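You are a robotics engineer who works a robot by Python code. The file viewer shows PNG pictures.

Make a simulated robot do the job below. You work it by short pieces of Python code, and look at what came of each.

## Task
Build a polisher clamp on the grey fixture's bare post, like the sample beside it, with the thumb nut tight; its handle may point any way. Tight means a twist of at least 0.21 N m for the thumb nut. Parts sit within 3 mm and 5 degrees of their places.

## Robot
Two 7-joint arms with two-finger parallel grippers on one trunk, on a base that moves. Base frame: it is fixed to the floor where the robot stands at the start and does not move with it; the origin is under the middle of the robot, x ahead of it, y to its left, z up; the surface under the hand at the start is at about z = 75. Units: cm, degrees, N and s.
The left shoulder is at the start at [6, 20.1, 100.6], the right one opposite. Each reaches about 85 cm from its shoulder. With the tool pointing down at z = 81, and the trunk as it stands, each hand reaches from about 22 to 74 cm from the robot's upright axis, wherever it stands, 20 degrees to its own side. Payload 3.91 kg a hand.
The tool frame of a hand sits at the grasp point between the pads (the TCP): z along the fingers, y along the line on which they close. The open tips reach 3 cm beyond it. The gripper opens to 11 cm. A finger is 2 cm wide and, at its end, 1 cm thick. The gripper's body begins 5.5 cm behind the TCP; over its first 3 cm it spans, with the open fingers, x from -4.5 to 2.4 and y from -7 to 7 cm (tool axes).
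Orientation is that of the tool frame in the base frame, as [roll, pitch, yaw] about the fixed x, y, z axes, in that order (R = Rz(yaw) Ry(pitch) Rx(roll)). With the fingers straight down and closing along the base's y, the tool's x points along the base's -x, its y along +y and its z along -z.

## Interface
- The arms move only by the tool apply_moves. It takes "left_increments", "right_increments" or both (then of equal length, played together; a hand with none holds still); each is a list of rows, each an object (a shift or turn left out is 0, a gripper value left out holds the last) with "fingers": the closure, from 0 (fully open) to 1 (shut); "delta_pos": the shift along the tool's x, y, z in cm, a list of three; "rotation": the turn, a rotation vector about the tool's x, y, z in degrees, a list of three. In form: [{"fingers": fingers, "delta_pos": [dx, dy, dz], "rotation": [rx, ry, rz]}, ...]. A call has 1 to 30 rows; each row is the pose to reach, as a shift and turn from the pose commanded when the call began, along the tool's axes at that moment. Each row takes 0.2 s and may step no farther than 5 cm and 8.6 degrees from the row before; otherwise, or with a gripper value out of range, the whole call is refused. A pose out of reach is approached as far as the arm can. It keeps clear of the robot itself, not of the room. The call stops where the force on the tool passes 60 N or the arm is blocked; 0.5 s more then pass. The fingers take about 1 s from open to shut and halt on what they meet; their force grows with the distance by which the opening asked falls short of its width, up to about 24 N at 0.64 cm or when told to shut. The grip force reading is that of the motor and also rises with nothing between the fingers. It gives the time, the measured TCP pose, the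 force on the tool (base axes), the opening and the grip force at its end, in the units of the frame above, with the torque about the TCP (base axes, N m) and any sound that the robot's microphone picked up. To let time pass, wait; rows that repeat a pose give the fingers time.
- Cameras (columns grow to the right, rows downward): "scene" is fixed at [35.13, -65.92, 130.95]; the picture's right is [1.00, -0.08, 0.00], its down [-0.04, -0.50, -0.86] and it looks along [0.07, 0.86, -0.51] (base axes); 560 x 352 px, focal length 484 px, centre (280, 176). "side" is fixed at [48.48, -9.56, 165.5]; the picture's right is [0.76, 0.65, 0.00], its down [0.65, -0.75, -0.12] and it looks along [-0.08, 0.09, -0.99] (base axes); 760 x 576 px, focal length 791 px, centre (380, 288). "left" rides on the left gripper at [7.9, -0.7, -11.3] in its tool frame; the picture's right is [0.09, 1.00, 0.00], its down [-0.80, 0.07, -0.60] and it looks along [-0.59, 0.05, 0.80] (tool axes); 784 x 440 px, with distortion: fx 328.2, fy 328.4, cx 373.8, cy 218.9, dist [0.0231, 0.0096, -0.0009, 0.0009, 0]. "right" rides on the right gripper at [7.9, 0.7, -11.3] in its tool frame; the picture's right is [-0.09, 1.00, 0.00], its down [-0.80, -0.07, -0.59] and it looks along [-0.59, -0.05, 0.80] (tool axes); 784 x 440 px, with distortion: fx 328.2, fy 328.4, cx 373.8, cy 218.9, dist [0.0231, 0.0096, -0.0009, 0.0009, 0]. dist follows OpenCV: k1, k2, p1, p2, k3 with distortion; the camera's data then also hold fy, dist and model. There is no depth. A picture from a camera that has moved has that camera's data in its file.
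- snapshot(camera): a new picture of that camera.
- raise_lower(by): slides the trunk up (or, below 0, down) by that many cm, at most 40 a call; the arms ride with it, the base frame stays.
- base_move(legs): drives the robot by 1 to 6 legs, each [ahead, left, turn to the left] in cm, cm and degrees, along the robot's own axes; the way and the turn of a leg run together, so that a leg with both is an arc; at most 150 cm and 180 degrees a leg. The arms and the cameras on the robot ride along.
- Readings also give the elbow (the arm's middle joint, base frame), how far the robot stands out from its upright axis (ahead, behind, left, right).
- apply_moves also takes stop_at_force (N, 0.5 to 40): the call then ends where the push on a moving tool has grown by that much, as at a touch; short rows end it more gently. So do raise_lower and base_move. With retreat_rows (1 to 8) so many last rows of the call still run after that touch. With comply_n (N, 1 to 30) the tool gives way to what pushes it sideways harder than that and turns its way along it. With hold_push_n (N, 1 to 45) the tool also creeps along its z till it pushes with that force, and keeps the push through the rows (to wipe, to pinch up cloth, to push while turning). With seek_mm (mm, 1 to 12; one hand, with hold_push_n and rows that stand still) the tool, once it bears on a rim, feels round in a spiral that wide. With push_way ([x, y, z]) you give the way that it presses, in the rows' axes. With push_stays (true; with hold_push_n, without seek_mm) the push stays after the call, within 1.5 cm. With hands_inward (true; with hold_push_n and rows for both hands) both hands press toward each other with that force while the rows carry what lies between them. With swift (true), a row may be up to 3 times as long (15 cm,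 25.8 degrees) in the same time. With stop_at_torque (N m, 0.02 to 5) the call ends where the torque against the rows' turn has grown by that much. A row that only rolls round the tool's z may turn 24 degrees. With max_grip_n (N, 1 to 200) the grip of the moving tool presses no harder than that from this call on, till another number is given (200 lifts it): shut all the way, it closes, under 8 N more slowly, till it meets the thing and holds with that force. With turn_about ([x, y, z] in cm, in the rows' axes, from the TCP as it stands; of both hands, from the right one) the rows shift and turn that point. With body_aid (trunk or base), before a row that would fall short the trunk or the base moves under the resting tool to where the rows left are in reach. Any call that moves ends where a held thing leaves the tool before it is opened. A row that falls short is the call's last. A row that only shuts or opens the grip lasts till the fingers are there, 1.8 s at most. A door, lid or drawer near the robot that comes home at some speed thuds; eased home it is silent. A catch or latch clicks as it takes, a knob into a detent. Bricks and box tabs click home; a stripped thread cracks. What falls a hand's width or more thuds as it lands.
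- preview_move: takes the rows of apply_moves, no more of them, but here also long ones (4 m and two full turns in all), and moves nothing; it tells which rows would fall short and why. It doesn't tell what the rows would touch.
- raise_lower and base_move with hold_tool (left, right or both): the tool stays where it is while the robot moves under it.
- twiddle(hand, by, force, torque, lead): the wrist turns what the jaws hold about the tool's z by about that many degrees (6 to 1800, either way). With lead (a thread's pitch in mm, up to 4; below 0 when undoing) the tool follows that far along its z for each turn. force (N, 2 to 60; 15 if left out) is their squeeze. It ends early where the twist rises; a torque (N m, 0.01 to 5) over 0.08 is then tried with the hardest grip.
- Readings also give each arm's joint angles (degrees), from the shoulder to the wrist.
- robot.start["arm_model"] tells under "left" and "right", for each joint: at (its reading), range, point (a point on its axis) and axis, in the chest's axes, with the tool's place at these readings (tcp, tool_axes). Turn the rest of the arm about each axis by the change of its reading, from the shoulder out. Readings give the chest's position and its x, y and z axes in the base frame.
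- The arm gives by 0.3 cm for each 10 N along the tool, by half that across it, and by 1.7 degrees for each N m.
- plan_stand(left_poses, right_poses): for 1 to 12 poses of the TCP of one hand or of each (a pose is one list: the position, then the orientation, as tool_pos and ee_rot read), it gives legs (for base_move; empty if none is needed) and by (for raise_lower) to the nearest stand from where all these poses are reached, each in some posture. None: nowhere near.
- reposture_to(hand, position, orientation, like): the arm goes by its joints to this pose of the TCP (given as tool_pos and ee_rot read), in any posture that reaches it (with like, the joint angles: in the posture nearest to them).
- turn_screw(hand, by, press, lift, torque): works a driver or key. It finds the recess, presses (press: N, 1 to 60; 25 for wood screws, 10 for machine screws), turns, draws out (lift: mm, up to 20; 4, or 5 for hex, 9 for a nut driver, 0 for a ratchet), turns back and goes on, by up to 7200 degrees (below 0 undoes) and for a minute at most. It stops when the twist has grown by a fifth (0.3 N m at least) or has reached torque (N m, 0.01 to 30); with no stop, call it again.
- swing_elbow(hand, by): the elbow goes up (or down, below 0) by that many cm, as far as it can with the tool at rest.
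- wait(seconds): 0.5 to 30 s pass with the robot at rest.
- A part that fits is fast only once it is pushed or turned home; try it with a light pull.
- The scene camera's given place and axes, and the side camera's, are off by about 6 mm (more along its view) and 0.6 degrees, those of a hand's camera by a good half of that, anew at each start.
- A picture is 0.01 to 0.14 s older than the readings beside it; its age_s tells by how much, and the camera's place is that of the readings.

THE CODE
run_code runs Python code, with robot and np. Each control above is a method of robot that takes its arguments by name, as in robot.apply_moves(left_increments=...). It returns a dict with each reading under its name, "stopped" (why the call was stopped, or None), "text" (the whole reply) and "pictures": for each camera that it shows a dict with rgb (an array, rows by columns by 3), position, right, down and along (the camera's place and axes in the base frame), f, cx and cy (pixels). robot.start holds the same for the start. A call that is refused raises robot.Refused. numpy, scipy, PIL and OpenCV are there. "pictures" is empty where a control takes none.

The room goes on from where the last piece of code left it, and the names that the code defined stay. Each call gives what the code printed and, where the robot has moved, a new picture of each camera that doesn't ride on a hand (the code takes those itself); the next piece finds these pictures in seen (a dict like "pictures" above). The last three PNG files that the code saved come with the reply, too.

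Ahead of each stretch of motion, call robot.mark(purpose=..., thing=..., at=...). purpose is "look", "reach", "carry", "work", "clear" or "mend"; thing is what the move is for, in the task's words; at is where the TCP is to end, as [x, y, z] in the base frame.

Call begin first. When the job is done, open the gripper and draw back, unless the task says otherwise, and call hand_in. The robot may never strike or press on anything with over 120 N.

Request:
begin()

```text
The code runs in /workdir/runs/start0.
t: 0.0
left_tool_pos: [43.61, 9.53, 104.05]
left_ee_rot: [-180.0, 0.0, 180.0]
left_force: [0.1, 0.1, 0.4]
left_torque: [-0.01, 0.0, 0.0]
left_finger_gap: 10.98
left_gripper_force: 0.1
left_joint angles: [-24.7, 22.5, 1.6, 90.9, -19.1, 76.6, 32.4]
left_elbow: [17.31, 25.9, 132.1]
right_tool_pos: [40.26, -19.31, 105.12]
right_ee_rot: [180.0, -0.1, -180.0]
right_force: [-0.9, -0.2, -0.4]
right_torque: [0.02, 0.0, -0.01]
right_finger_gap: 11.0
right_gripper_force: 0.1
right_joint angles: [-10.3, 9.8, 5.9, 99.0, -20.7, 77.9, 21.8]
right_elbow: [11.66, -30.71, 131.96]
trunk travel left (down, up): [-45.0, 14.0]
robot x, y, heading: [-0.06, -0.34, -0.0]
stands out: [48.7, 28.7, 32.8, 37.7]
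chest position: [0.15, 0.06, 100.66]
chest axes: [[1.0, 0.0, -0.0016], [0.0, 1.0, 0.0002], [0.0016, -0.0002, 1.0]]
at 0 s; pictures: scene, side
```

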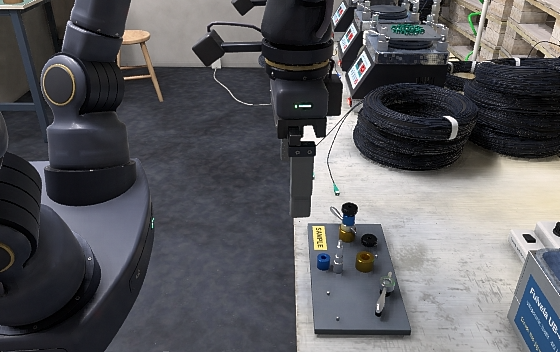

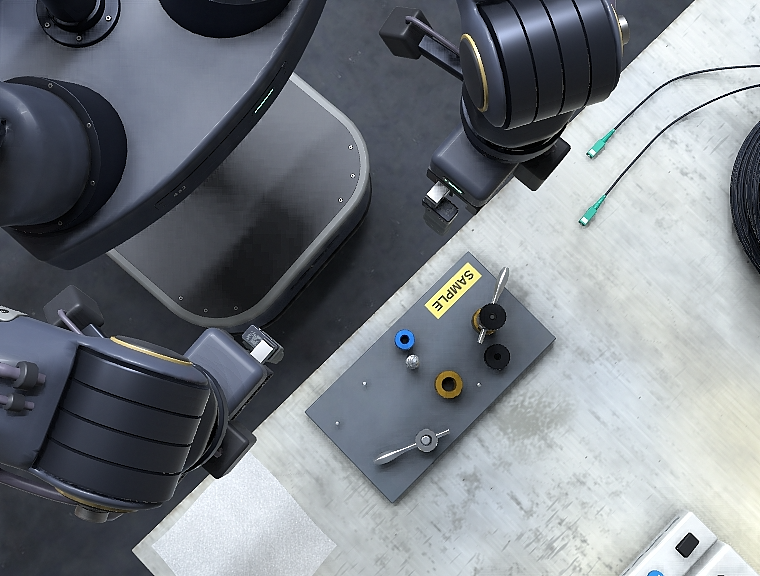

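```python
from PIL import Image
import cv2
print(robot.start.keys())
P=robot.start['pictures']
for k,v in P.items(): print(k,{a:b for a,b in v.items() if a!='rgb'})
def crop(rgb,box,s,name):
    im=Image.fromarray(rgb).crop(box); im=im.resize((int(im.width*s),int(im.height*s)),Image.LANCZOS); im.save(name)
crop(P['scene']['rgb'],(290,185,430,345),6,'a.png')
crop(P['side']['rgb'],(300,240,570,510),4,'b.png')
L=robot.snapshot(camera='left'); R=robot.snapshot(camera='right')
print(L.keys())
l=L['pictures']['left']; r=R['pictures']['right']
Image.fromarray(np.vstack([l['rgb'],r['rgb']])).save('c.png')
print({a:b for a,b in l.items() if a!='rgb'})
print(robot.start['arm_model'])
```

```text
dict_keys(['stopped', 'text', 't', 'left_tool_pos', 'left_ee_rot', 'left_force', 'left_torque', 'left_finger_gap', 'left_gripper_force', 'left_joint angles', 'left_elbow', 'right_tool_pos', 'right_ee_rot', 'right_force', 'right_torque', 'right_finger_gap', 'right_gripper_force', 'right_joint angles', 'right_elbow', 'trunk travel left (down, up)', 'robot x, y, heading', 'stands out', 'chest position', 'chest axes', 'pictures', 'arm_model'])
scene {'position': array([ 35.13, -65.92, 130.95]), 'right': array([ 0.9971, -0.0763,  0.    ]), 'down': array([-0.0386, -0.5039, -0.8629]), 'along': array([ 0.0659,  0.8604, -0.5054]), 'f': 483.6, 'cx': 280.0, 'cy': 176.0, 'age_s': 0.026}
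right {'position': array([ 32.36, -18.69, 116.42]), 'right': array([ 0.0876,  0.9961, -0.001 ]), 'down': array([ 0.8011, -0.0699,  0.5944]), 'along': array([ 0.592 , -0.0529, -0.8042]), 'f': 328.2, 'cx': 373.8, 'cy': 218.9, 'fy': 328.4, 'dist': array([ 0.0231,  0.0096, -0.0009,  0.0009,  0.    ]), 'model': 'radial', 'age_s': 0.032}
left {'position': array([ 35.49,   8.83, 115.27]), 'right': array([-8.88e-02,  9.96e-01,  7.00e-04]), 'down': array([0.8014, 0.071 , 0.5939]), 'along': array([ 0.5914,  0.0533, -0.8046]), 'f': 328.2, 'cx': 373.8, 'cy': 218.9, 'fy': 328.4, 'dist': array([ 0.0231,  0.0096, -0.0009,  0.0009,  0.    ]), 'model': 'radial', 'age_s': 0.041}
side {'position': array([ 48.48,  -9.56, 165.5 ]), 'right': array([0.7599, 0.65  , 0.    ]), 'down': array([ 0.645 , -0.7541, -0.1241]), 'along': array([-0.0807,  0.0943, -0.9923]), 'f': 791.3, 'cx': 380.0, 'cy': 288.0, 'age_s': 0.023}
dict_keys(['stopped', 'text', 'taken', 'pictures'])
{'position': array([ 35.49,   8.83, 115.27]), 'right': array([-8.88e-02,  9.96e-01,  7.00e-04]), 'down': array([0.8014, 0.071 , 0.5939]), 'along': array([ 0.5914,  0.0533, -0.8046]), 'f': 328.2, 'cx': 373.8, 'cy': 218.9, 'fy': 328.4, 'dist': array([ 0.0231,  0.0096, -0.0009,  0.0009,  0.    ]), 'model': 'radial', 'age_s': 0.041}
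{'left': {'at': [-24.75, 22.47, 1.65, 90.86, -19.08, 76.61, 32.39], 'range': [[-129.0, 129.0], [-84.0, 118.0], [-147.0, 147.0], [2.0, 152.0], [-164.0, 164.0], [-115.0, 115.0], [-172.0, 172.0]], 'point': [[5.87, 14.64, -15.09], [5.84, 20.17, 0.03], [9.35, 21.86, 9.39], [17.52, 25.8, 31.24], [25.73, 20.6, 28.95], [43.17, 9.54, 24.07], [43.18, 9.54, 17.07]], 'axis': [[-0.0015, 0.3431, 0.9393], [0.4191, 0.853, -0.311], [-0.3456, -0.1668, -0.9235], [0.443, 0.8385, -0.3173], [-0.8219, 0.5212, 0.2298], [0.5357, 0.8444, 0.0009], [-0.0021, 0.0003, 1.0]], 'slides': [False, False, False, False, False, False, False], 'tcp': [43.21, 9.54, 3.57], 'tool_axes': [[-1.0, 0.0, -0.0021], [0.0, 1.0, -0.0003], [0.0021, -0.0003, -1.0]]}, 'right': {'at': [-10.32, 9.78, 5.94, 98.97, -20.71, 77.91, 21.78], 'range': [[-129.0, 129.0], [-84.0, 118.0], [-147.0, 147.0], [2.0, 152.0], [-164.0, 164.0], [-115.0, 115.0], [-172.0, 172.0]], 'point': [[5.87, -14.6, -15.08], [5.84, -20.12, 0.04], [7.52, -23.25, 9.53], [11.44, -30.56, 31.69], [20.51, -26.94, 29.62], [39.79, -19.25, 25.21], [39.8, -19.25, 18.21]], 'axis': [[0.0015, 0.3427, -0.9395], [-0.1797, 0.9243, 0.3368], [0.1657, -0.3091, 0.9365], [-0.279, 0.8961, 0.3451], [0.9085, 0.3627, -0.2076], [-0.371, 0.9286, -0.0008], [0.002, -0.0001, -1.0]], 'slides': [False, False, False, False, False, False, False], 'tcp': [39.83, -19.25, 4.71], 'tool_axes': [[-1.0, 0.0, -0.002], [0.0, 1.0, -0.0001], [0.002, -0.0001, -1.0]]}}
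at 0 s; pictures: a.png, b.png, c.png
```

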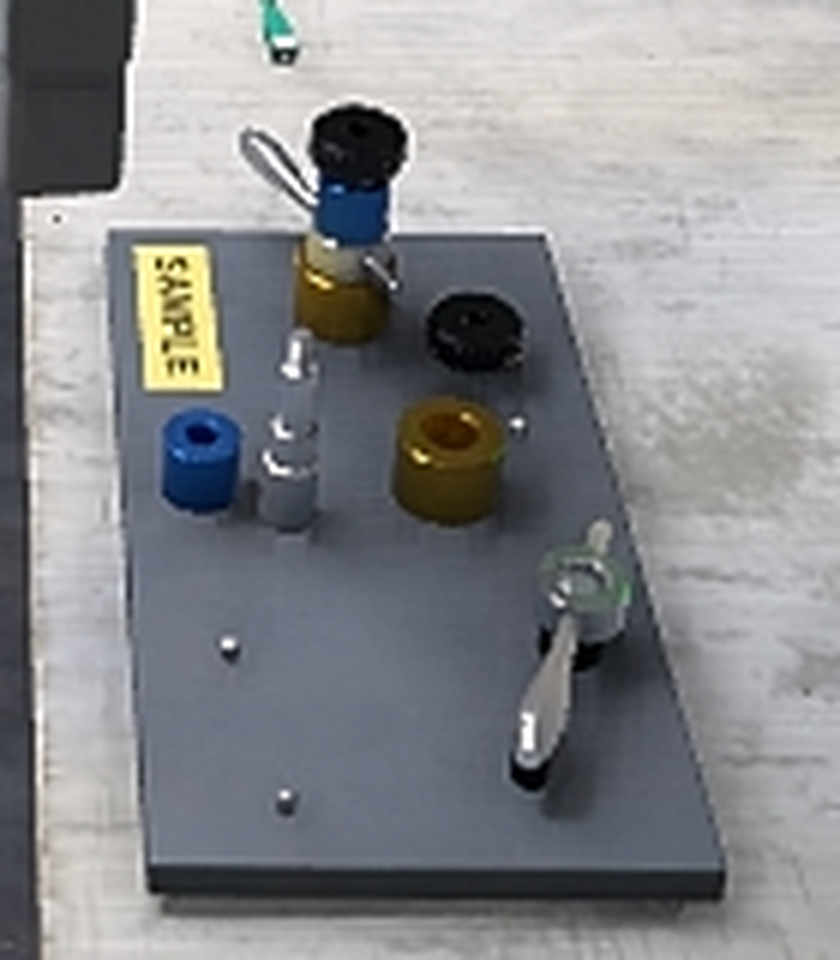

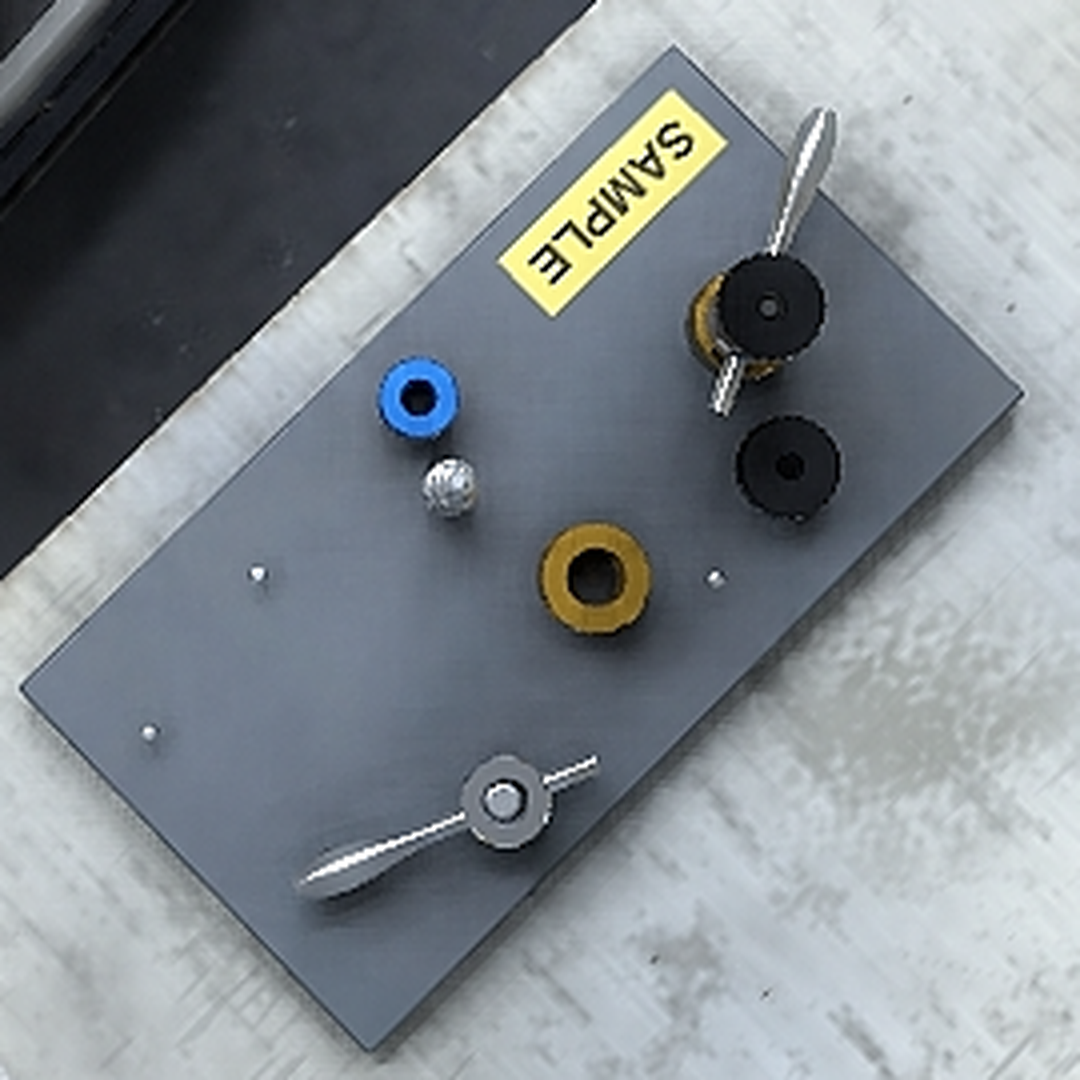

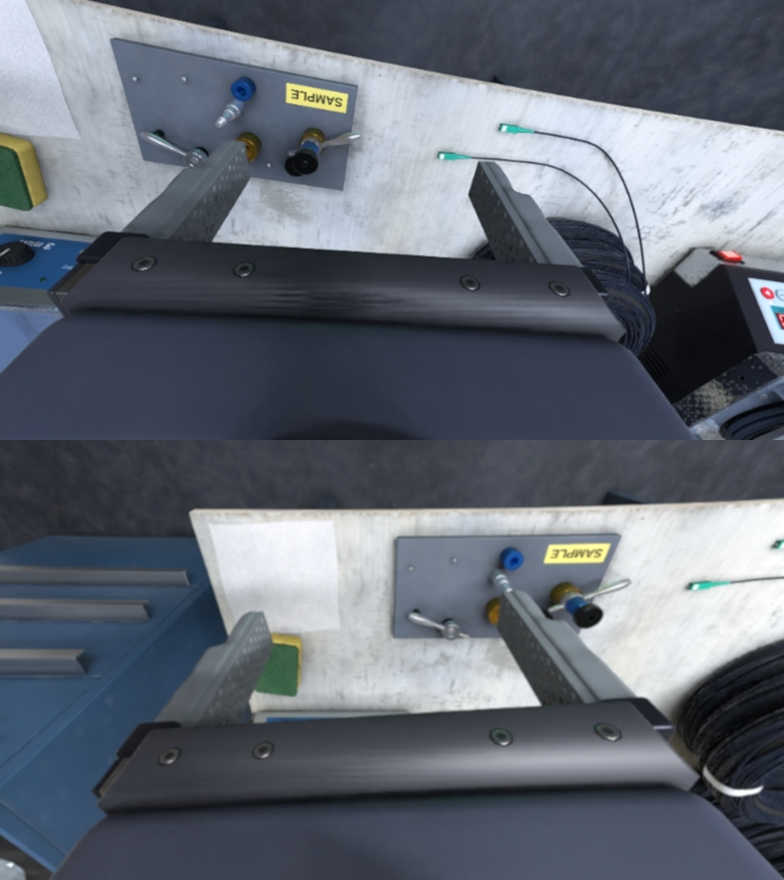

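```python
crop(l['rgb'],(100,25,380,205),5,'a.png')
crop(r['rgb'],(380,80,660,215),5,'b.png')
S=[robot.snapshot(camera='scene')['pictures']['scene'] for i in range(8)]
avg=np.mean([s['rgb'].astype(float) for s in S],axis=0).astype(np.uint8)
print(np.abs(S[0]['rgb'].astype(int)-S[1]['rgb']).mean())
crop(avg,(305,195,405,285),12,'c.png')
```

```text
0.795603354978355
at 0 s; pictures: a.png, b.png, c.png
```

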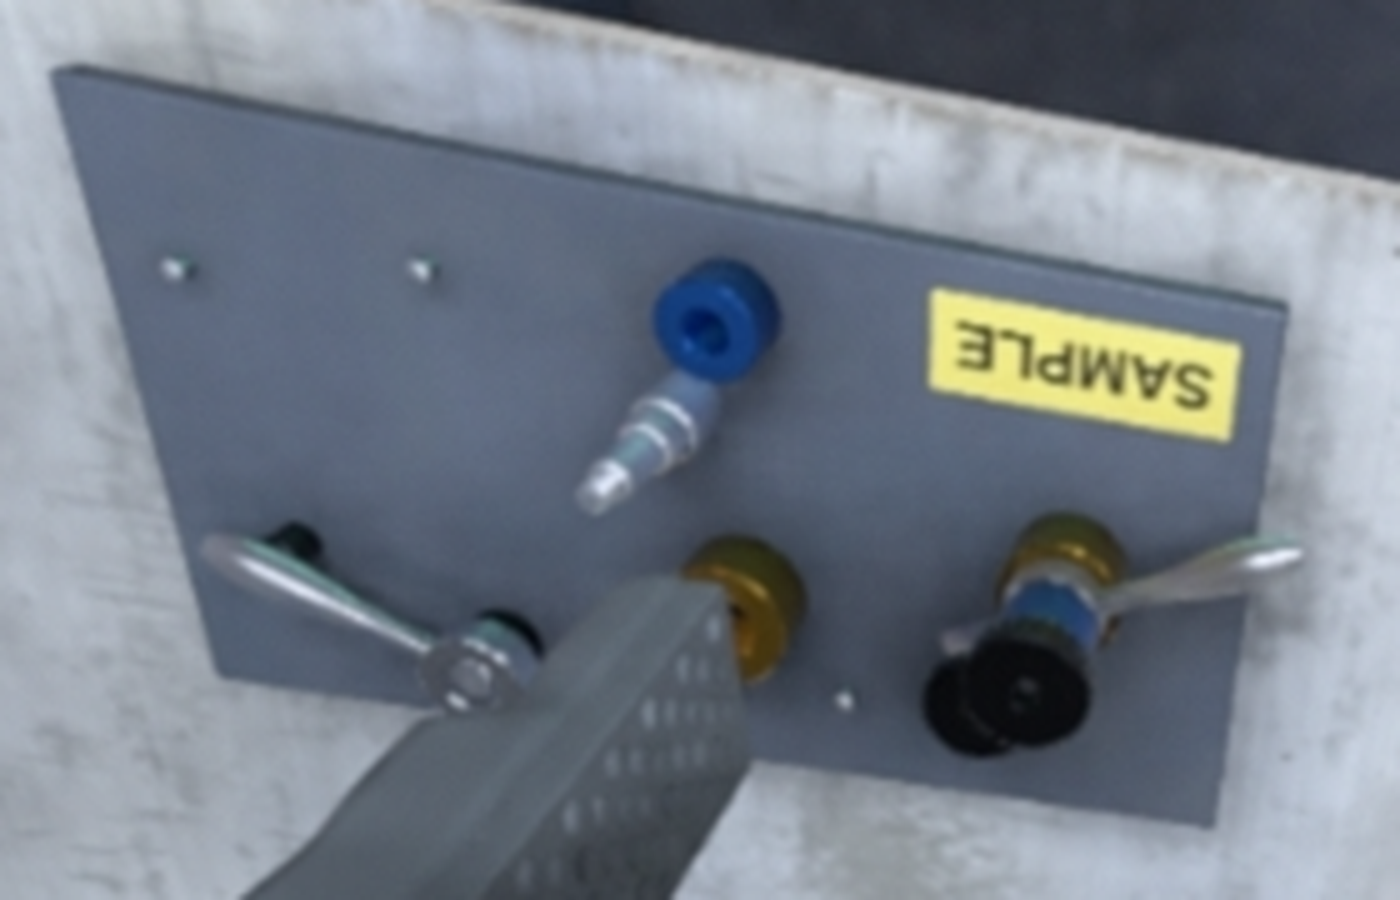

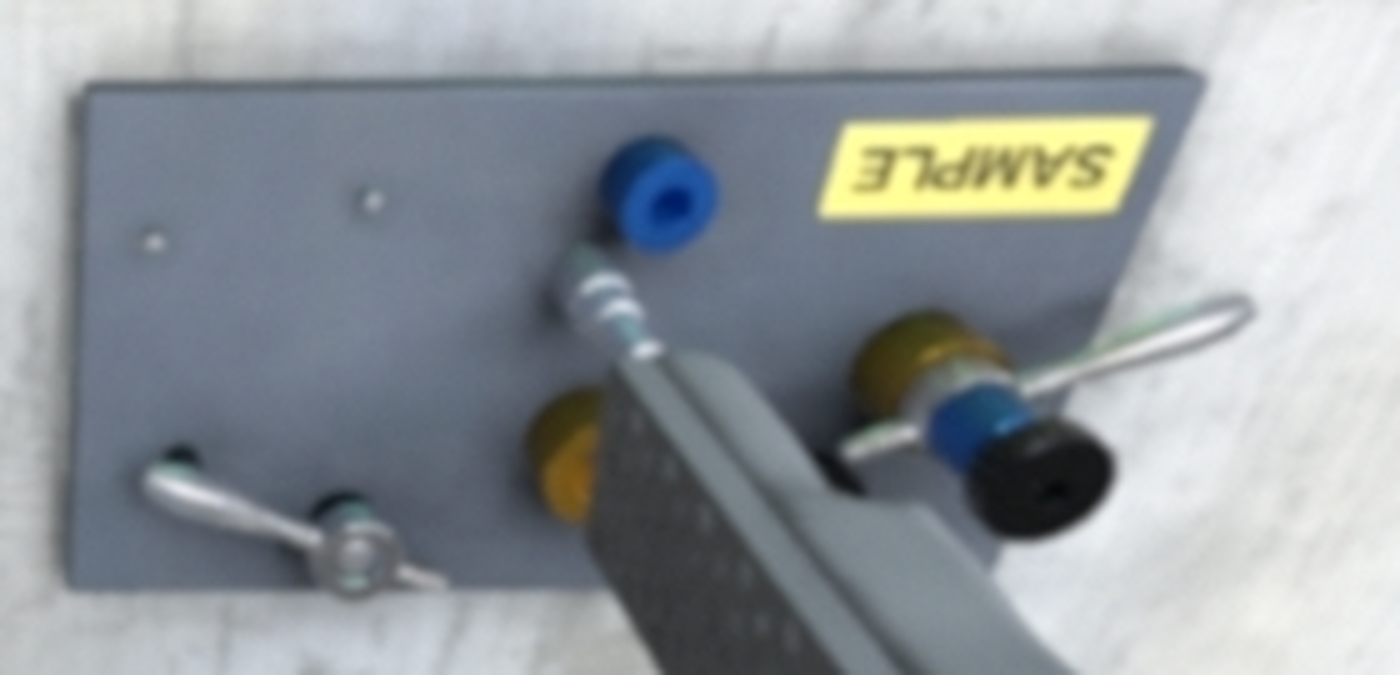

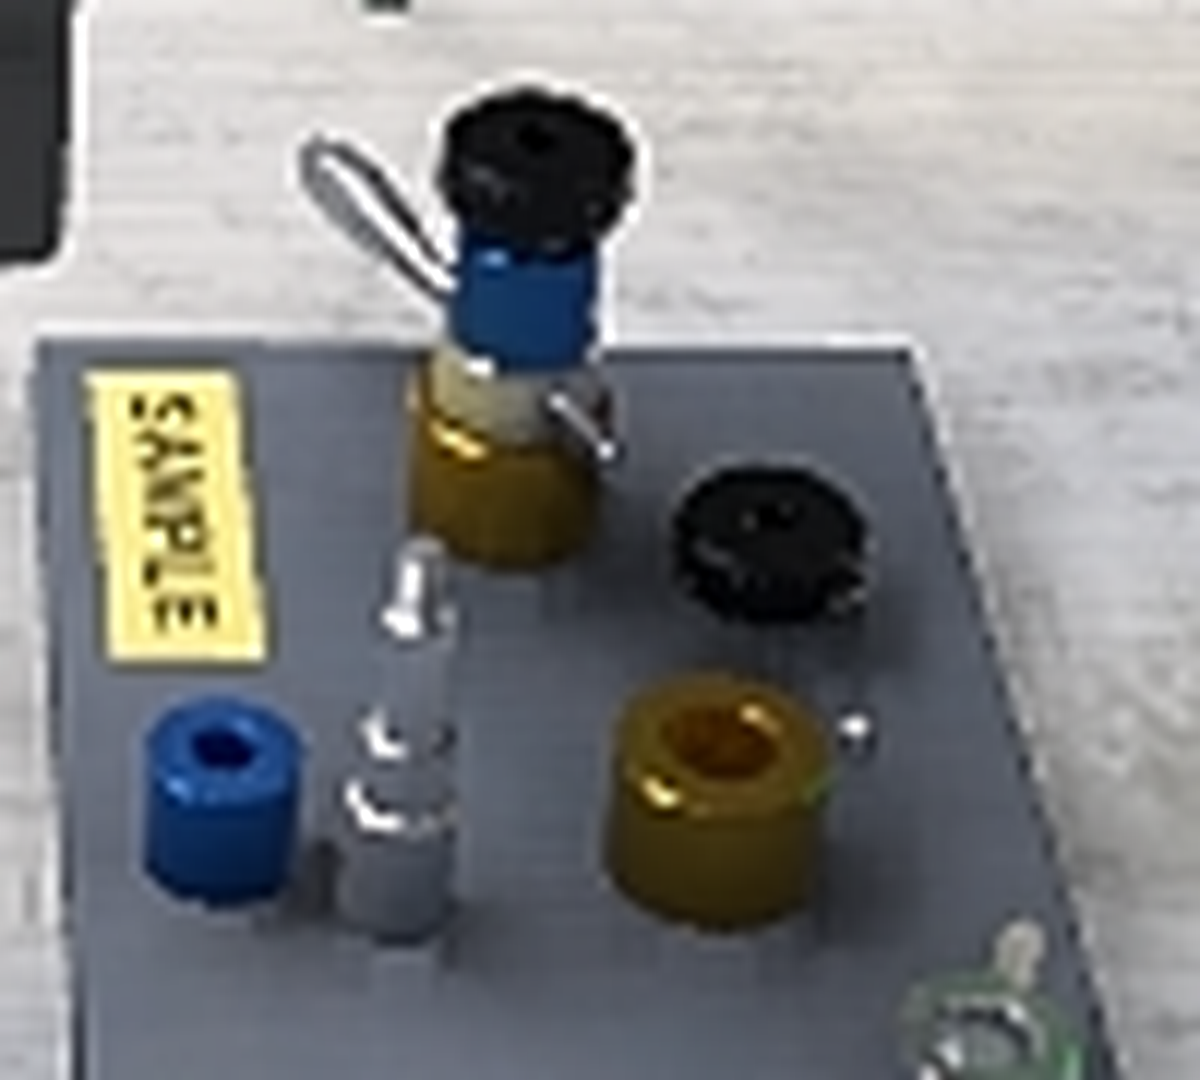

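```python
from scipy.spatial.transform import Rotation as Ro
from scipy.optimize import least_squares
np.set_printoptions(precision=3,suppress=True,linewidth=150)
def camof(p):
    Rm=np.array([p['right'],p['down'],p['along']],float)
    U,_,Vt=np.linalg.svd(Rm); Rm=U@Vt
    return dict(R=Rm,t=np.array(p['position'],float),fx=p['f'],fy=p.get('fy',p['f']),cx=p['cx'],cy=p['cy'],d=np.array(p.get('dist',np.zeros(5)),float))
def adj(c,e):
    c=dict(c); c['t']=c['t']+c['R'].T@e[:3]; c['R']=Ro.from_rotvec(np.radians(e[3:6])).as_matrix()@c['R']; return c
def proj(c,X):
    X=np.atleast_2d(X); Y=(X-c['t'])@c['R'].T
    x=Y[:,0]/Y[:,2]; y=Y[:,1]/Y[:,2]; k1,k2,p1,p2,k3=c['d']; r2=x*x+y*y
    g=1+k1*r2+k2*r2*r2+k3*r2**3
    xd=x*g+2*p1*x*y+p2*(r2+2*x*x); yd=y*g+p1*(r2+2*y*y)+2*p2*x*y
    return np.c_[c['fx']*xd+c['cx'],c['fy']*yd+c['cy']]
def ray(c,uv):
    K=np.array([[c['fx'],0,c['cx']],[0,c['fy'],c['cy']],[0,0,1]])
    n=cv2.undistortPoints(np.array(uv,float).reshape(-1,1,2),K,c['d']).reshape(-1,2)
    return np.c_[n,np.ones(len(n))]@c['R']
def onz(c,uv,z):
    d=ray(c,uv); return c['t']+d*((z-c['t'][2])/d[:,2])[:,None]
cams={'scene':camof(P['scene']),'side':camof(P['side']),'left':camof(l),'right':camof(r)}
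def cv(x0,y0,s,d): return {k:(x0+v[0]/s,y0+v[1]/s) for k,v in d.items()}
obs={'side':cv(300,240,4,dict(A=(672,45),B=(1025,394),C=(371,1052),D=(19,688),l1=(675,89),l2=(727,143),l3=(553,316),l4=(498,261),p1=(149,733),p2=(258,573),p3=(716,577),blue=(418,398),brass=(596,577),nut=(790,466),snut=(771,307),post=(455,483),hub=(505,800))),
'scene':{**cv(290,185,6,dict(A=(108,231),B=(547,236),C=(725,868),D=(147,862),p1=(286,797),p2=(229,644),hub=(585,579))),**cv(305,195,12,dict(l1=(85,371),l2=(236,372),l3=(267,660),l4=(109,660),p3=(853,727),blue=(222,747),brass=(722,742),nut=(770,518),snut=(538,140),post=(425,552)))},
'left':cv(100,25,5,dict(A=(1287,312),B=(1213,828),C=(220,675),D=(52,76),l1=(1241,346),l2=(1230,441),l3=(929,387),l4=(932,289),p1=(175,268),p2=(421,269),p3=(844,700),blue=(705,328),snut=(1027,694),post=(594,498),hub=(472,676))),
'right':cv(380,80,5,dict(A=(1206,78),C=(68,588),D=(86,94),l1=(1154,117),l2=(1116,212),l3=(819,218),l4=(843,124),p1=(153,241),p2=(372,200),blue=(669,205),snut=(1052,488),hub=(355,556)))}
names=sorted({k for o in obs.values() for k in o})
cn=list(cams)
X0=np.array([onz(cams['side'],obs['side'][n],78)[0] for n in names])
def res(v):
    E=v[:24].reshape(4,6); X=v[24:].reshape(-1,3); out=[]
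    for i,c in enumerate(cn):
        cc=adj(cams[c],E[i]); k=1 if c in('scene','side') else .55
        for n,uv in obs[c].items(): out+=list((proj(cc,X[names.index(n)])[0]-uv)/0.5)
        out+=list(E[i,:3]/(0.4*k))+list(E[i,3:]/(0.4*k))
    zs=[X[names.index(n),2] for n in 'A B C D l1 l2 l3 l4'.split()]
    out+=list((np.array(zs)-np.mean(zs))/0.03)
    return np.array(out)
s=least_squares(res,np.r_[np.zeros(24),X0.ravel()])
print(s.cost,s.x[:24].reshape(4,6))
XX=dict(zip(names,s.x[24:].reshape(-1,3)))
for n in names: print(n,XX[n])
C2={c:adj(cams[c],s.x[:24].reshape(4,6)[i]) for i,c in enumerate(cn)}
```

```text
22.615980678809155 [[-0.035  0.258  0.296 -0.077 -0.003  0.281]
 [ 0.024 -0.095  0.212  0.257  0.212  0.046]
 [ 0.203  0.345 -0.187  0.124 -0.069  0.06 ]
 [-0.297 -0.186  0.09  -0.196  0.259  0.065]]
A [46.092  8.102 76.71 ]
B [59.895  6.939 76.718]
C [ 57.643 -18.613  76.721]
D [ 43.954 -17.451  76.718]
blue [47.09  -4.293 78.692]
brass [53.923 -4.862 78.91 ]
hub [ 55.873 -11.035  78.97 ]
l1 [46.892  7.188 76.724]
l2 [49.08   7.008 76.733]
l3 [48.494  0.027 76.734]
l4 [46.299  0.19  76.72 ]
nut [56.057  0.955 78.181]
p1 [ 47.448 -16.036  77.148]
p2 [ 46.889 -10.777  77.177]
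p3 [56.534 -2.639 77.237]
post [49.356 -5.548 82.898]
snut [52.583  3.2   83.54 ]
at 0 s; pictures: none, as the robot has not moved
```

```python
from PIL import ImageDraw
def avgshot(cam,n=6):
    S=[robot.snapshot(camera=cam)['pictures'][cam] for i in range(n)]
    p=dict(S[-1]); p['rgb']=np.mean([s['rgb'].astype(float) for s in S],axis=0).round().astype(np.uint8); return p
IM={c:avgshot(c)['rgb'] for c in cn}
def circ(x,y,z,rr,n=72):
    a=np.linspace(0,2*np.pi,n); return np.c_[x+rr*np.cos(a),y+rr*np.sin(a),np.full(n,z)]
def overlay(rgb,c,curves,box,s,name=None,gam=1.0):
    im=Image.fromarray((255*(rgb/255.)**gam).astype(np.uint8)).crop(box); im=im.resize((int(im.width*s),int(im.height*s)),Image.BICUBIC); d=ImageDraw.Draw(im)
    for cu in curves:
        uv=(proj(c,cu)-box[:2])*s
        for u,v in uv: d.ellipse([u-1,v-1,u+1,v+1],fill=(255,0,0))
    if name: im.save(name)
    return im
Z0=76.72
def model():
    cs=[]
    x,y,_=XX['blue']; cs+=[circ(x,y,Z0,1.1),circ(x,y,Z0+2,1.1),circ(x,y,Z0+2,.48,30)]
    x,y,_=XX['brass']; cs+=[circ(x,y,Z0,1.5),circ(x,y,Z0+2.2,1.5),circ(x,y,Z0+2.2,.78,30)]
    x,y,_=XX['post']; cs+=[circ(x,y,Z0,.72,30),circ(x,y,Z0+2.1,.72,30),circ(x,y,Z0+3.3,.57,30),circ(x,y,Z0+5.3,.42,20),circ(x,y,Z0+6.2,.3,20)]
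    x,y,_=XX['nut']; cs+=[circ(x,y,Z0+1.45,1.45)]
    x,y,_=XX['hub']; cs+=[circ(x,y,Z0+2.25,1.22),circ(x,y,Z0+1.05,1.22)]
    return cs
overlay(IM['scene'],C2['scene'],model(),(310,225,400,305),13,'a.png',.8)
overlay(IM['side'],C2['side'],model(),(385,320,475,410),12,'b.png',.8)
overlay(IM['left'],C2['left'],model(),(175,70,275,175),11,'c.png',.8)
```

```text
at 0 s; pictures: a.png, b.png, c.png
```

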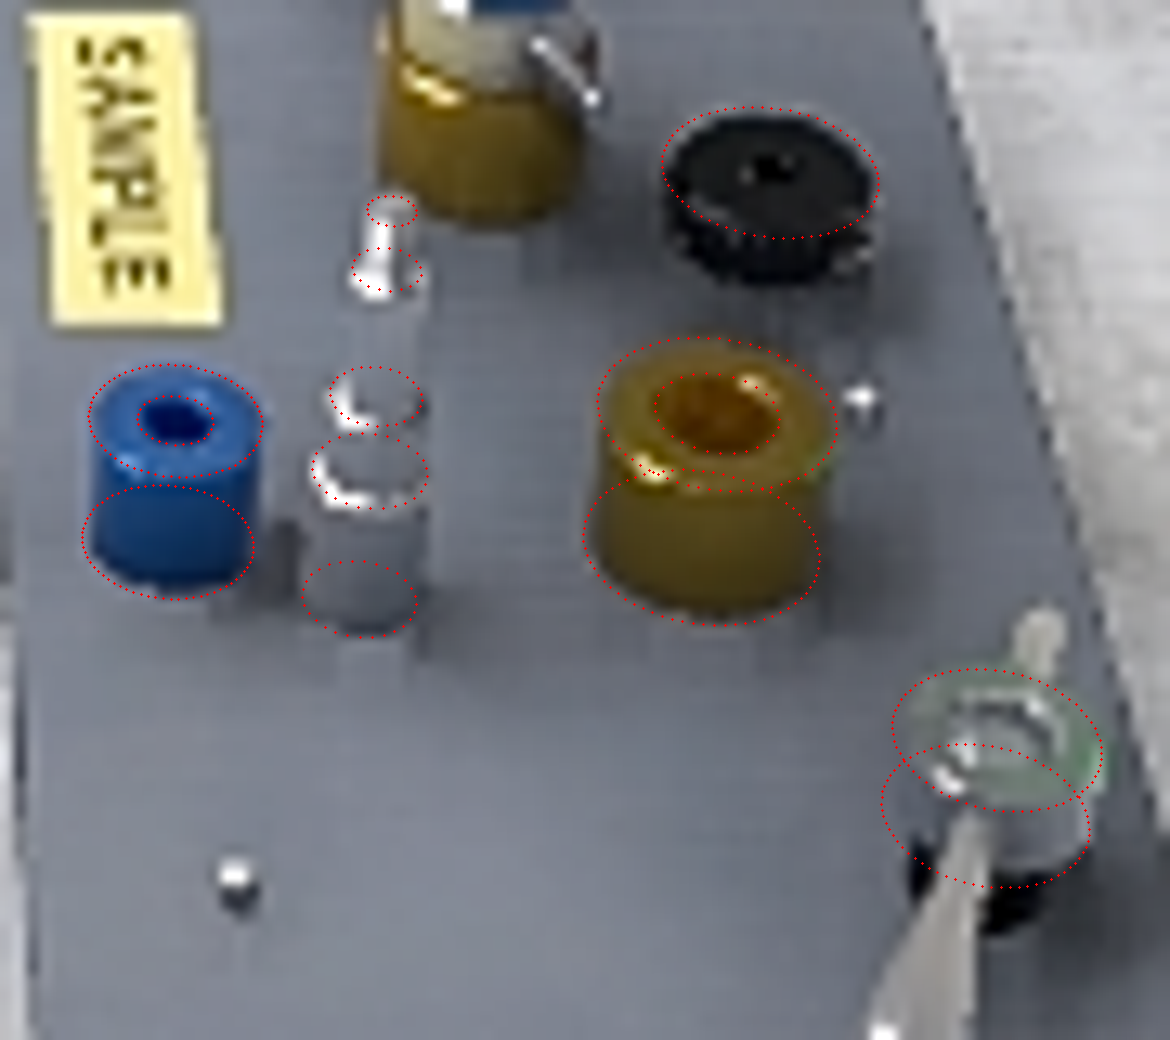

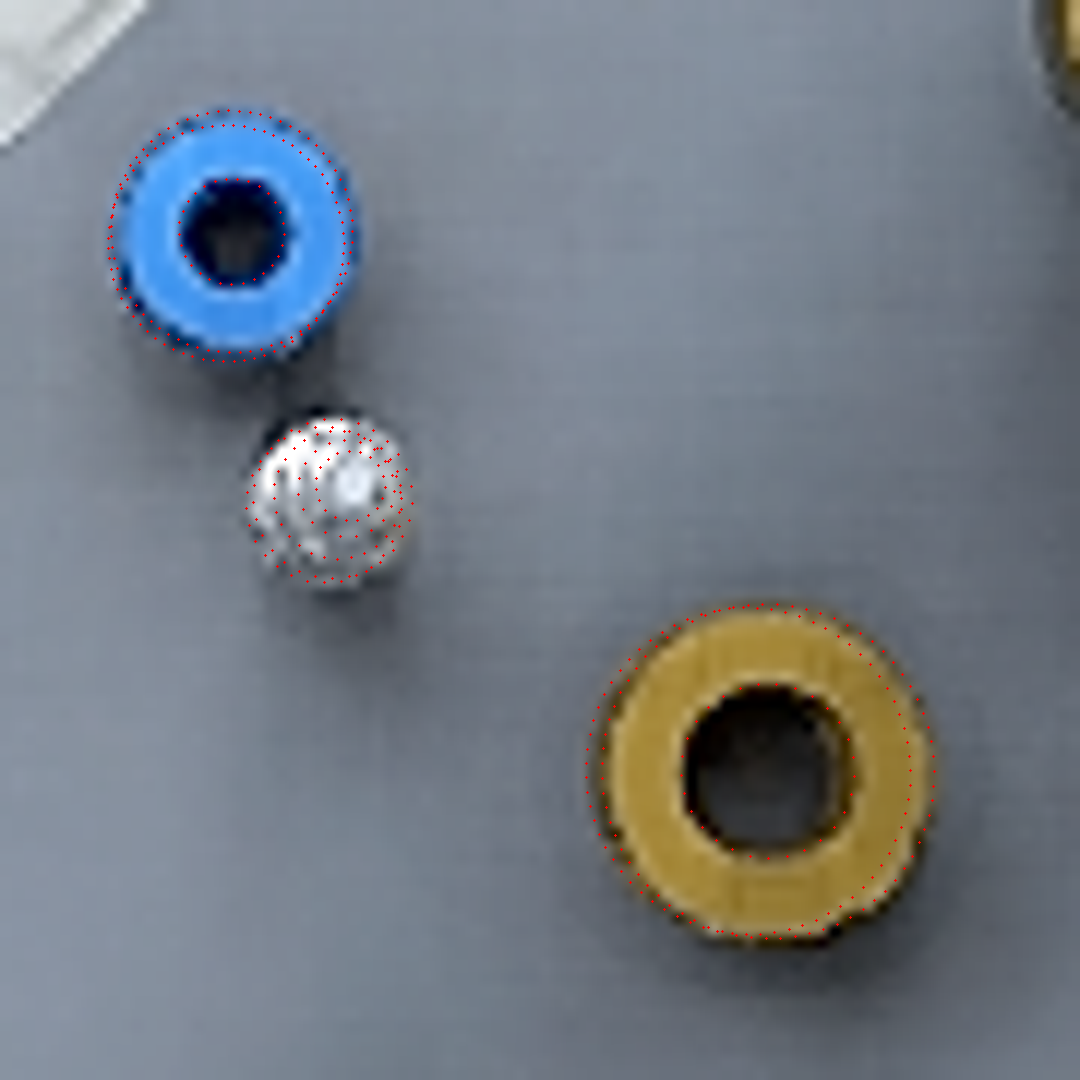

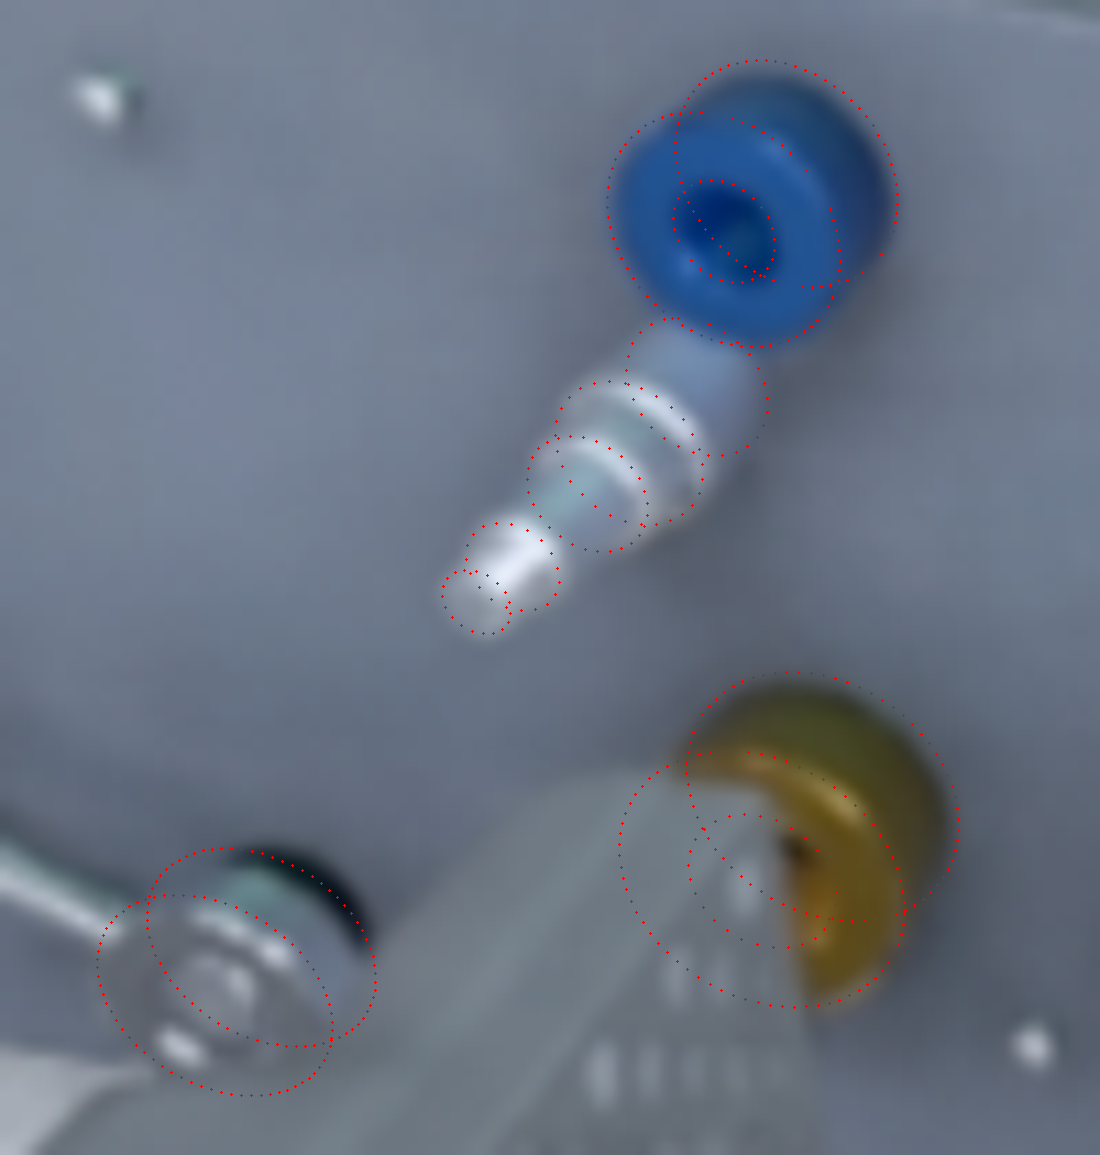

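```python
R0=np.array([[-1.,0,0],[0,1,0],[0,0,-1]])
def Rdown(psi): return Ro.from_euler('z',psi,degrees=True).as_matrix()@R0
ST=dict(robot.start)
GR={'left':0.,'right':0.}
def upd(o):
    for k,v in o.items():
        if k not in('pictures',): ST[k]=v
    return o
def pose(h): return np.array(ST[h+'_tool_pos'],float),Ro.from_euler('xyz',ST[h+'_ee_rot'],degrees=True).as_matrix()
def bez(ctrl,t):
    p=[np.array(c,float) for c in ctrl]
    while len(p)>1: p=[(1-t)*a+t*b for a,b in zip(p[:-1],p[1:])]
    return p[0]
def ease(u): return u*u*(3-2*u)
def rows(h,ctrl,Rt=None,n=10,g=None,rw=(0,1),gw=(0,1),w=(0,1),ez=ease):
    p0,Ra=pose(h); c=[p0]+[np.array(x,float) for x in ctrl]
    ts=np.linspace(0,1,400); pts=np.array([bez(c,t) for t in ts]); sl=np.r_[0,np.cumsum(np.linalg.norm(np.diff(pts,axis=0),axis=1))]+ts*1e-9
    rv=np.zeros(3) if Rt is None else Ro.from_matrix(Ra.T@Rt).as_rotvec(degrees=True)
    win=lambda u,ab: float(np.clip((u-ab[0])/(ab[1]-ab[0]),0,1))
    out=[]
    for i in range(1,n+1):
        u=i/n; s_=ez(win(u,w))*sl[-1]; p=np.array([np.interp(s_,sl,pts[:,k]) for k in range(3)])
        row={'delta_pos':[float(x) for x in Ra.T@(p-p0)],'rotation':[float(x) for x in rv*ease(win(u,rw))]}
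        if g is not None: row['fingers']=float(GR[h]+(g-GR[h])*win(u,gw))
        out.append(row)
    return out
def gap(cm): return 1-cm/11.
def show(o):
    print('t',o['t'],'stopped:',o['stopped'])
    for h in('left','right'):
        print(' ',h,o[h+'_tool_pos'],o[h+'_ee_rot'],'F',o[h+'_force'],'T',o[h+'_torque'],'gap',o[h+'_finger_gap'],o[h+'_gripper_force'])
def go(left=None,right=None,**kw):
    a={}
    if left: a['left_increments']=left
    if right: a['right_increments']=right
    o=upd(robot.apply_moves(**a,**kw))
    for h,rr in(('left',left),('right',right)):
        for x in rr or []:
            if 'fingers' in x: GR[h]=x['fingers']
    show(o); return o
VIEWS={}
def look(h,key,n=4):
    p=avgshot(h,n); p['pose']=pose(h); VIEWS[key]=p; return p
tgt=[47.09,-4.29,88.0]
rw_=rows('left',[[44.5,5,95],[47.09,-4.29,92],tgt],Rdown(-29),n=11,g=gap(4.4),rw=(0,.85),gw=(0.1,.8))
print(robot.preview_move(left_increments=rw_)['text'])
```

```text
every row is in reach
at 0 s; pictures: scene, side
```

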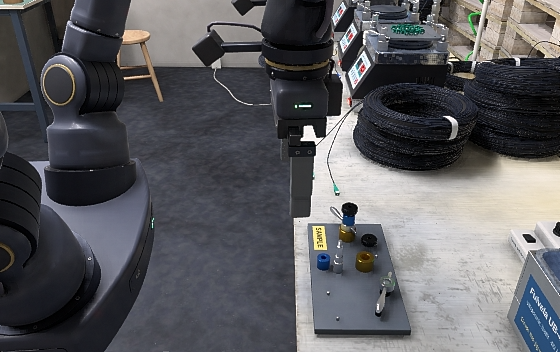

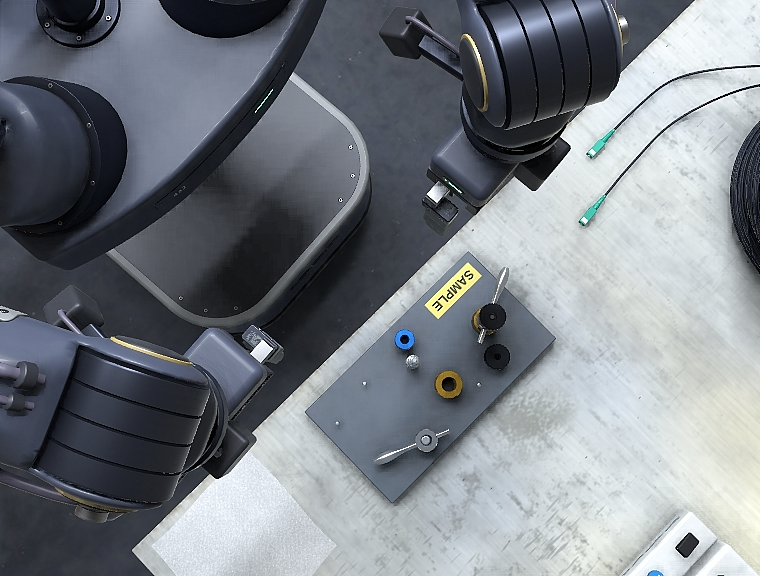

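```python
for k,h in (('L0','left'),('R0','right')): look(h,k)
robot.mark(purpose='reach',thing='blue sleeve',at=[47.09,-4.29,80.2])
o=go(left=rw_)
p=look('left','L1')
Image.fromarray(p['rgb']).resize((1568,880),Image.BICUBIC).save('a.png')
overlay(p['rgb'],camof(p),model(),(270,20,490,220),5.5,'b.png',.8)
print(o['text'])
```

```text
t 3.2 stopped: None
  left [46.88, -4.33, 88.16] [-179.9, 0.1, 151.0] F [0.1, 0.2, 0.0] T [0.04, 0.01, 0.01] gap 4.4 0.0
  right [40.14, -19.37, 105.14] [179.9, -0.1, -180.0] F [0.0, 0.8, 0.1] T [-0.01, -0.04, 0.03] gap 11.0 0.0
t: 3.2
left_tool_pos: [46.88, -4.33, 88.16]
left_ee_rot: [-179.9, 0.1, 151.0]
left_force: [0.1, 0.2, 0.0]
left_torque: [0.04, 0.01, 0.01]
left_finger_gap: 4.4
left_gripper_force: 0.0
left_joint angles: [-28.1, 50.9, 6.2, 84.6, -25.6, 58.5, 19.7]
left_elbow: [28.88, 15.73, 125.16]
right_tool_pos: [40.14, -19.37, 105.14]
right_ee_rot: [179.9, -0.1, -180.0]
right_force: [0.0, 0.8, 0.1]
right_torque: [-0.01, -0.04, 0.03]
right_finger_gap: 11.0
right_gripper_force: 0.0
right_joint angles: [-10.3, 9.7, 5.9, 98.9, -20.7, 78.0, 21.7]
right_elbow: [11.48, -30.29, 131.97]
left joints allow a turn about the tool's z of: [210.0, -210.0]
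trunk travel left (down, up): [-45.0, 14.0]
robot x, y, heading: [-0.06, -0.34, -0.0]
stands out: [52.4, 28.7, 29.5, 37.7]
chest position: [0.17, 0.02, 100.66]
chest axes: [[1.0, 0.0, -0.0018], [0.0, 1.0, 0.0006], [0.0018, -0.0006, 1.0]]
at 3 s; pictures: scene, side, a.png, b.png
```

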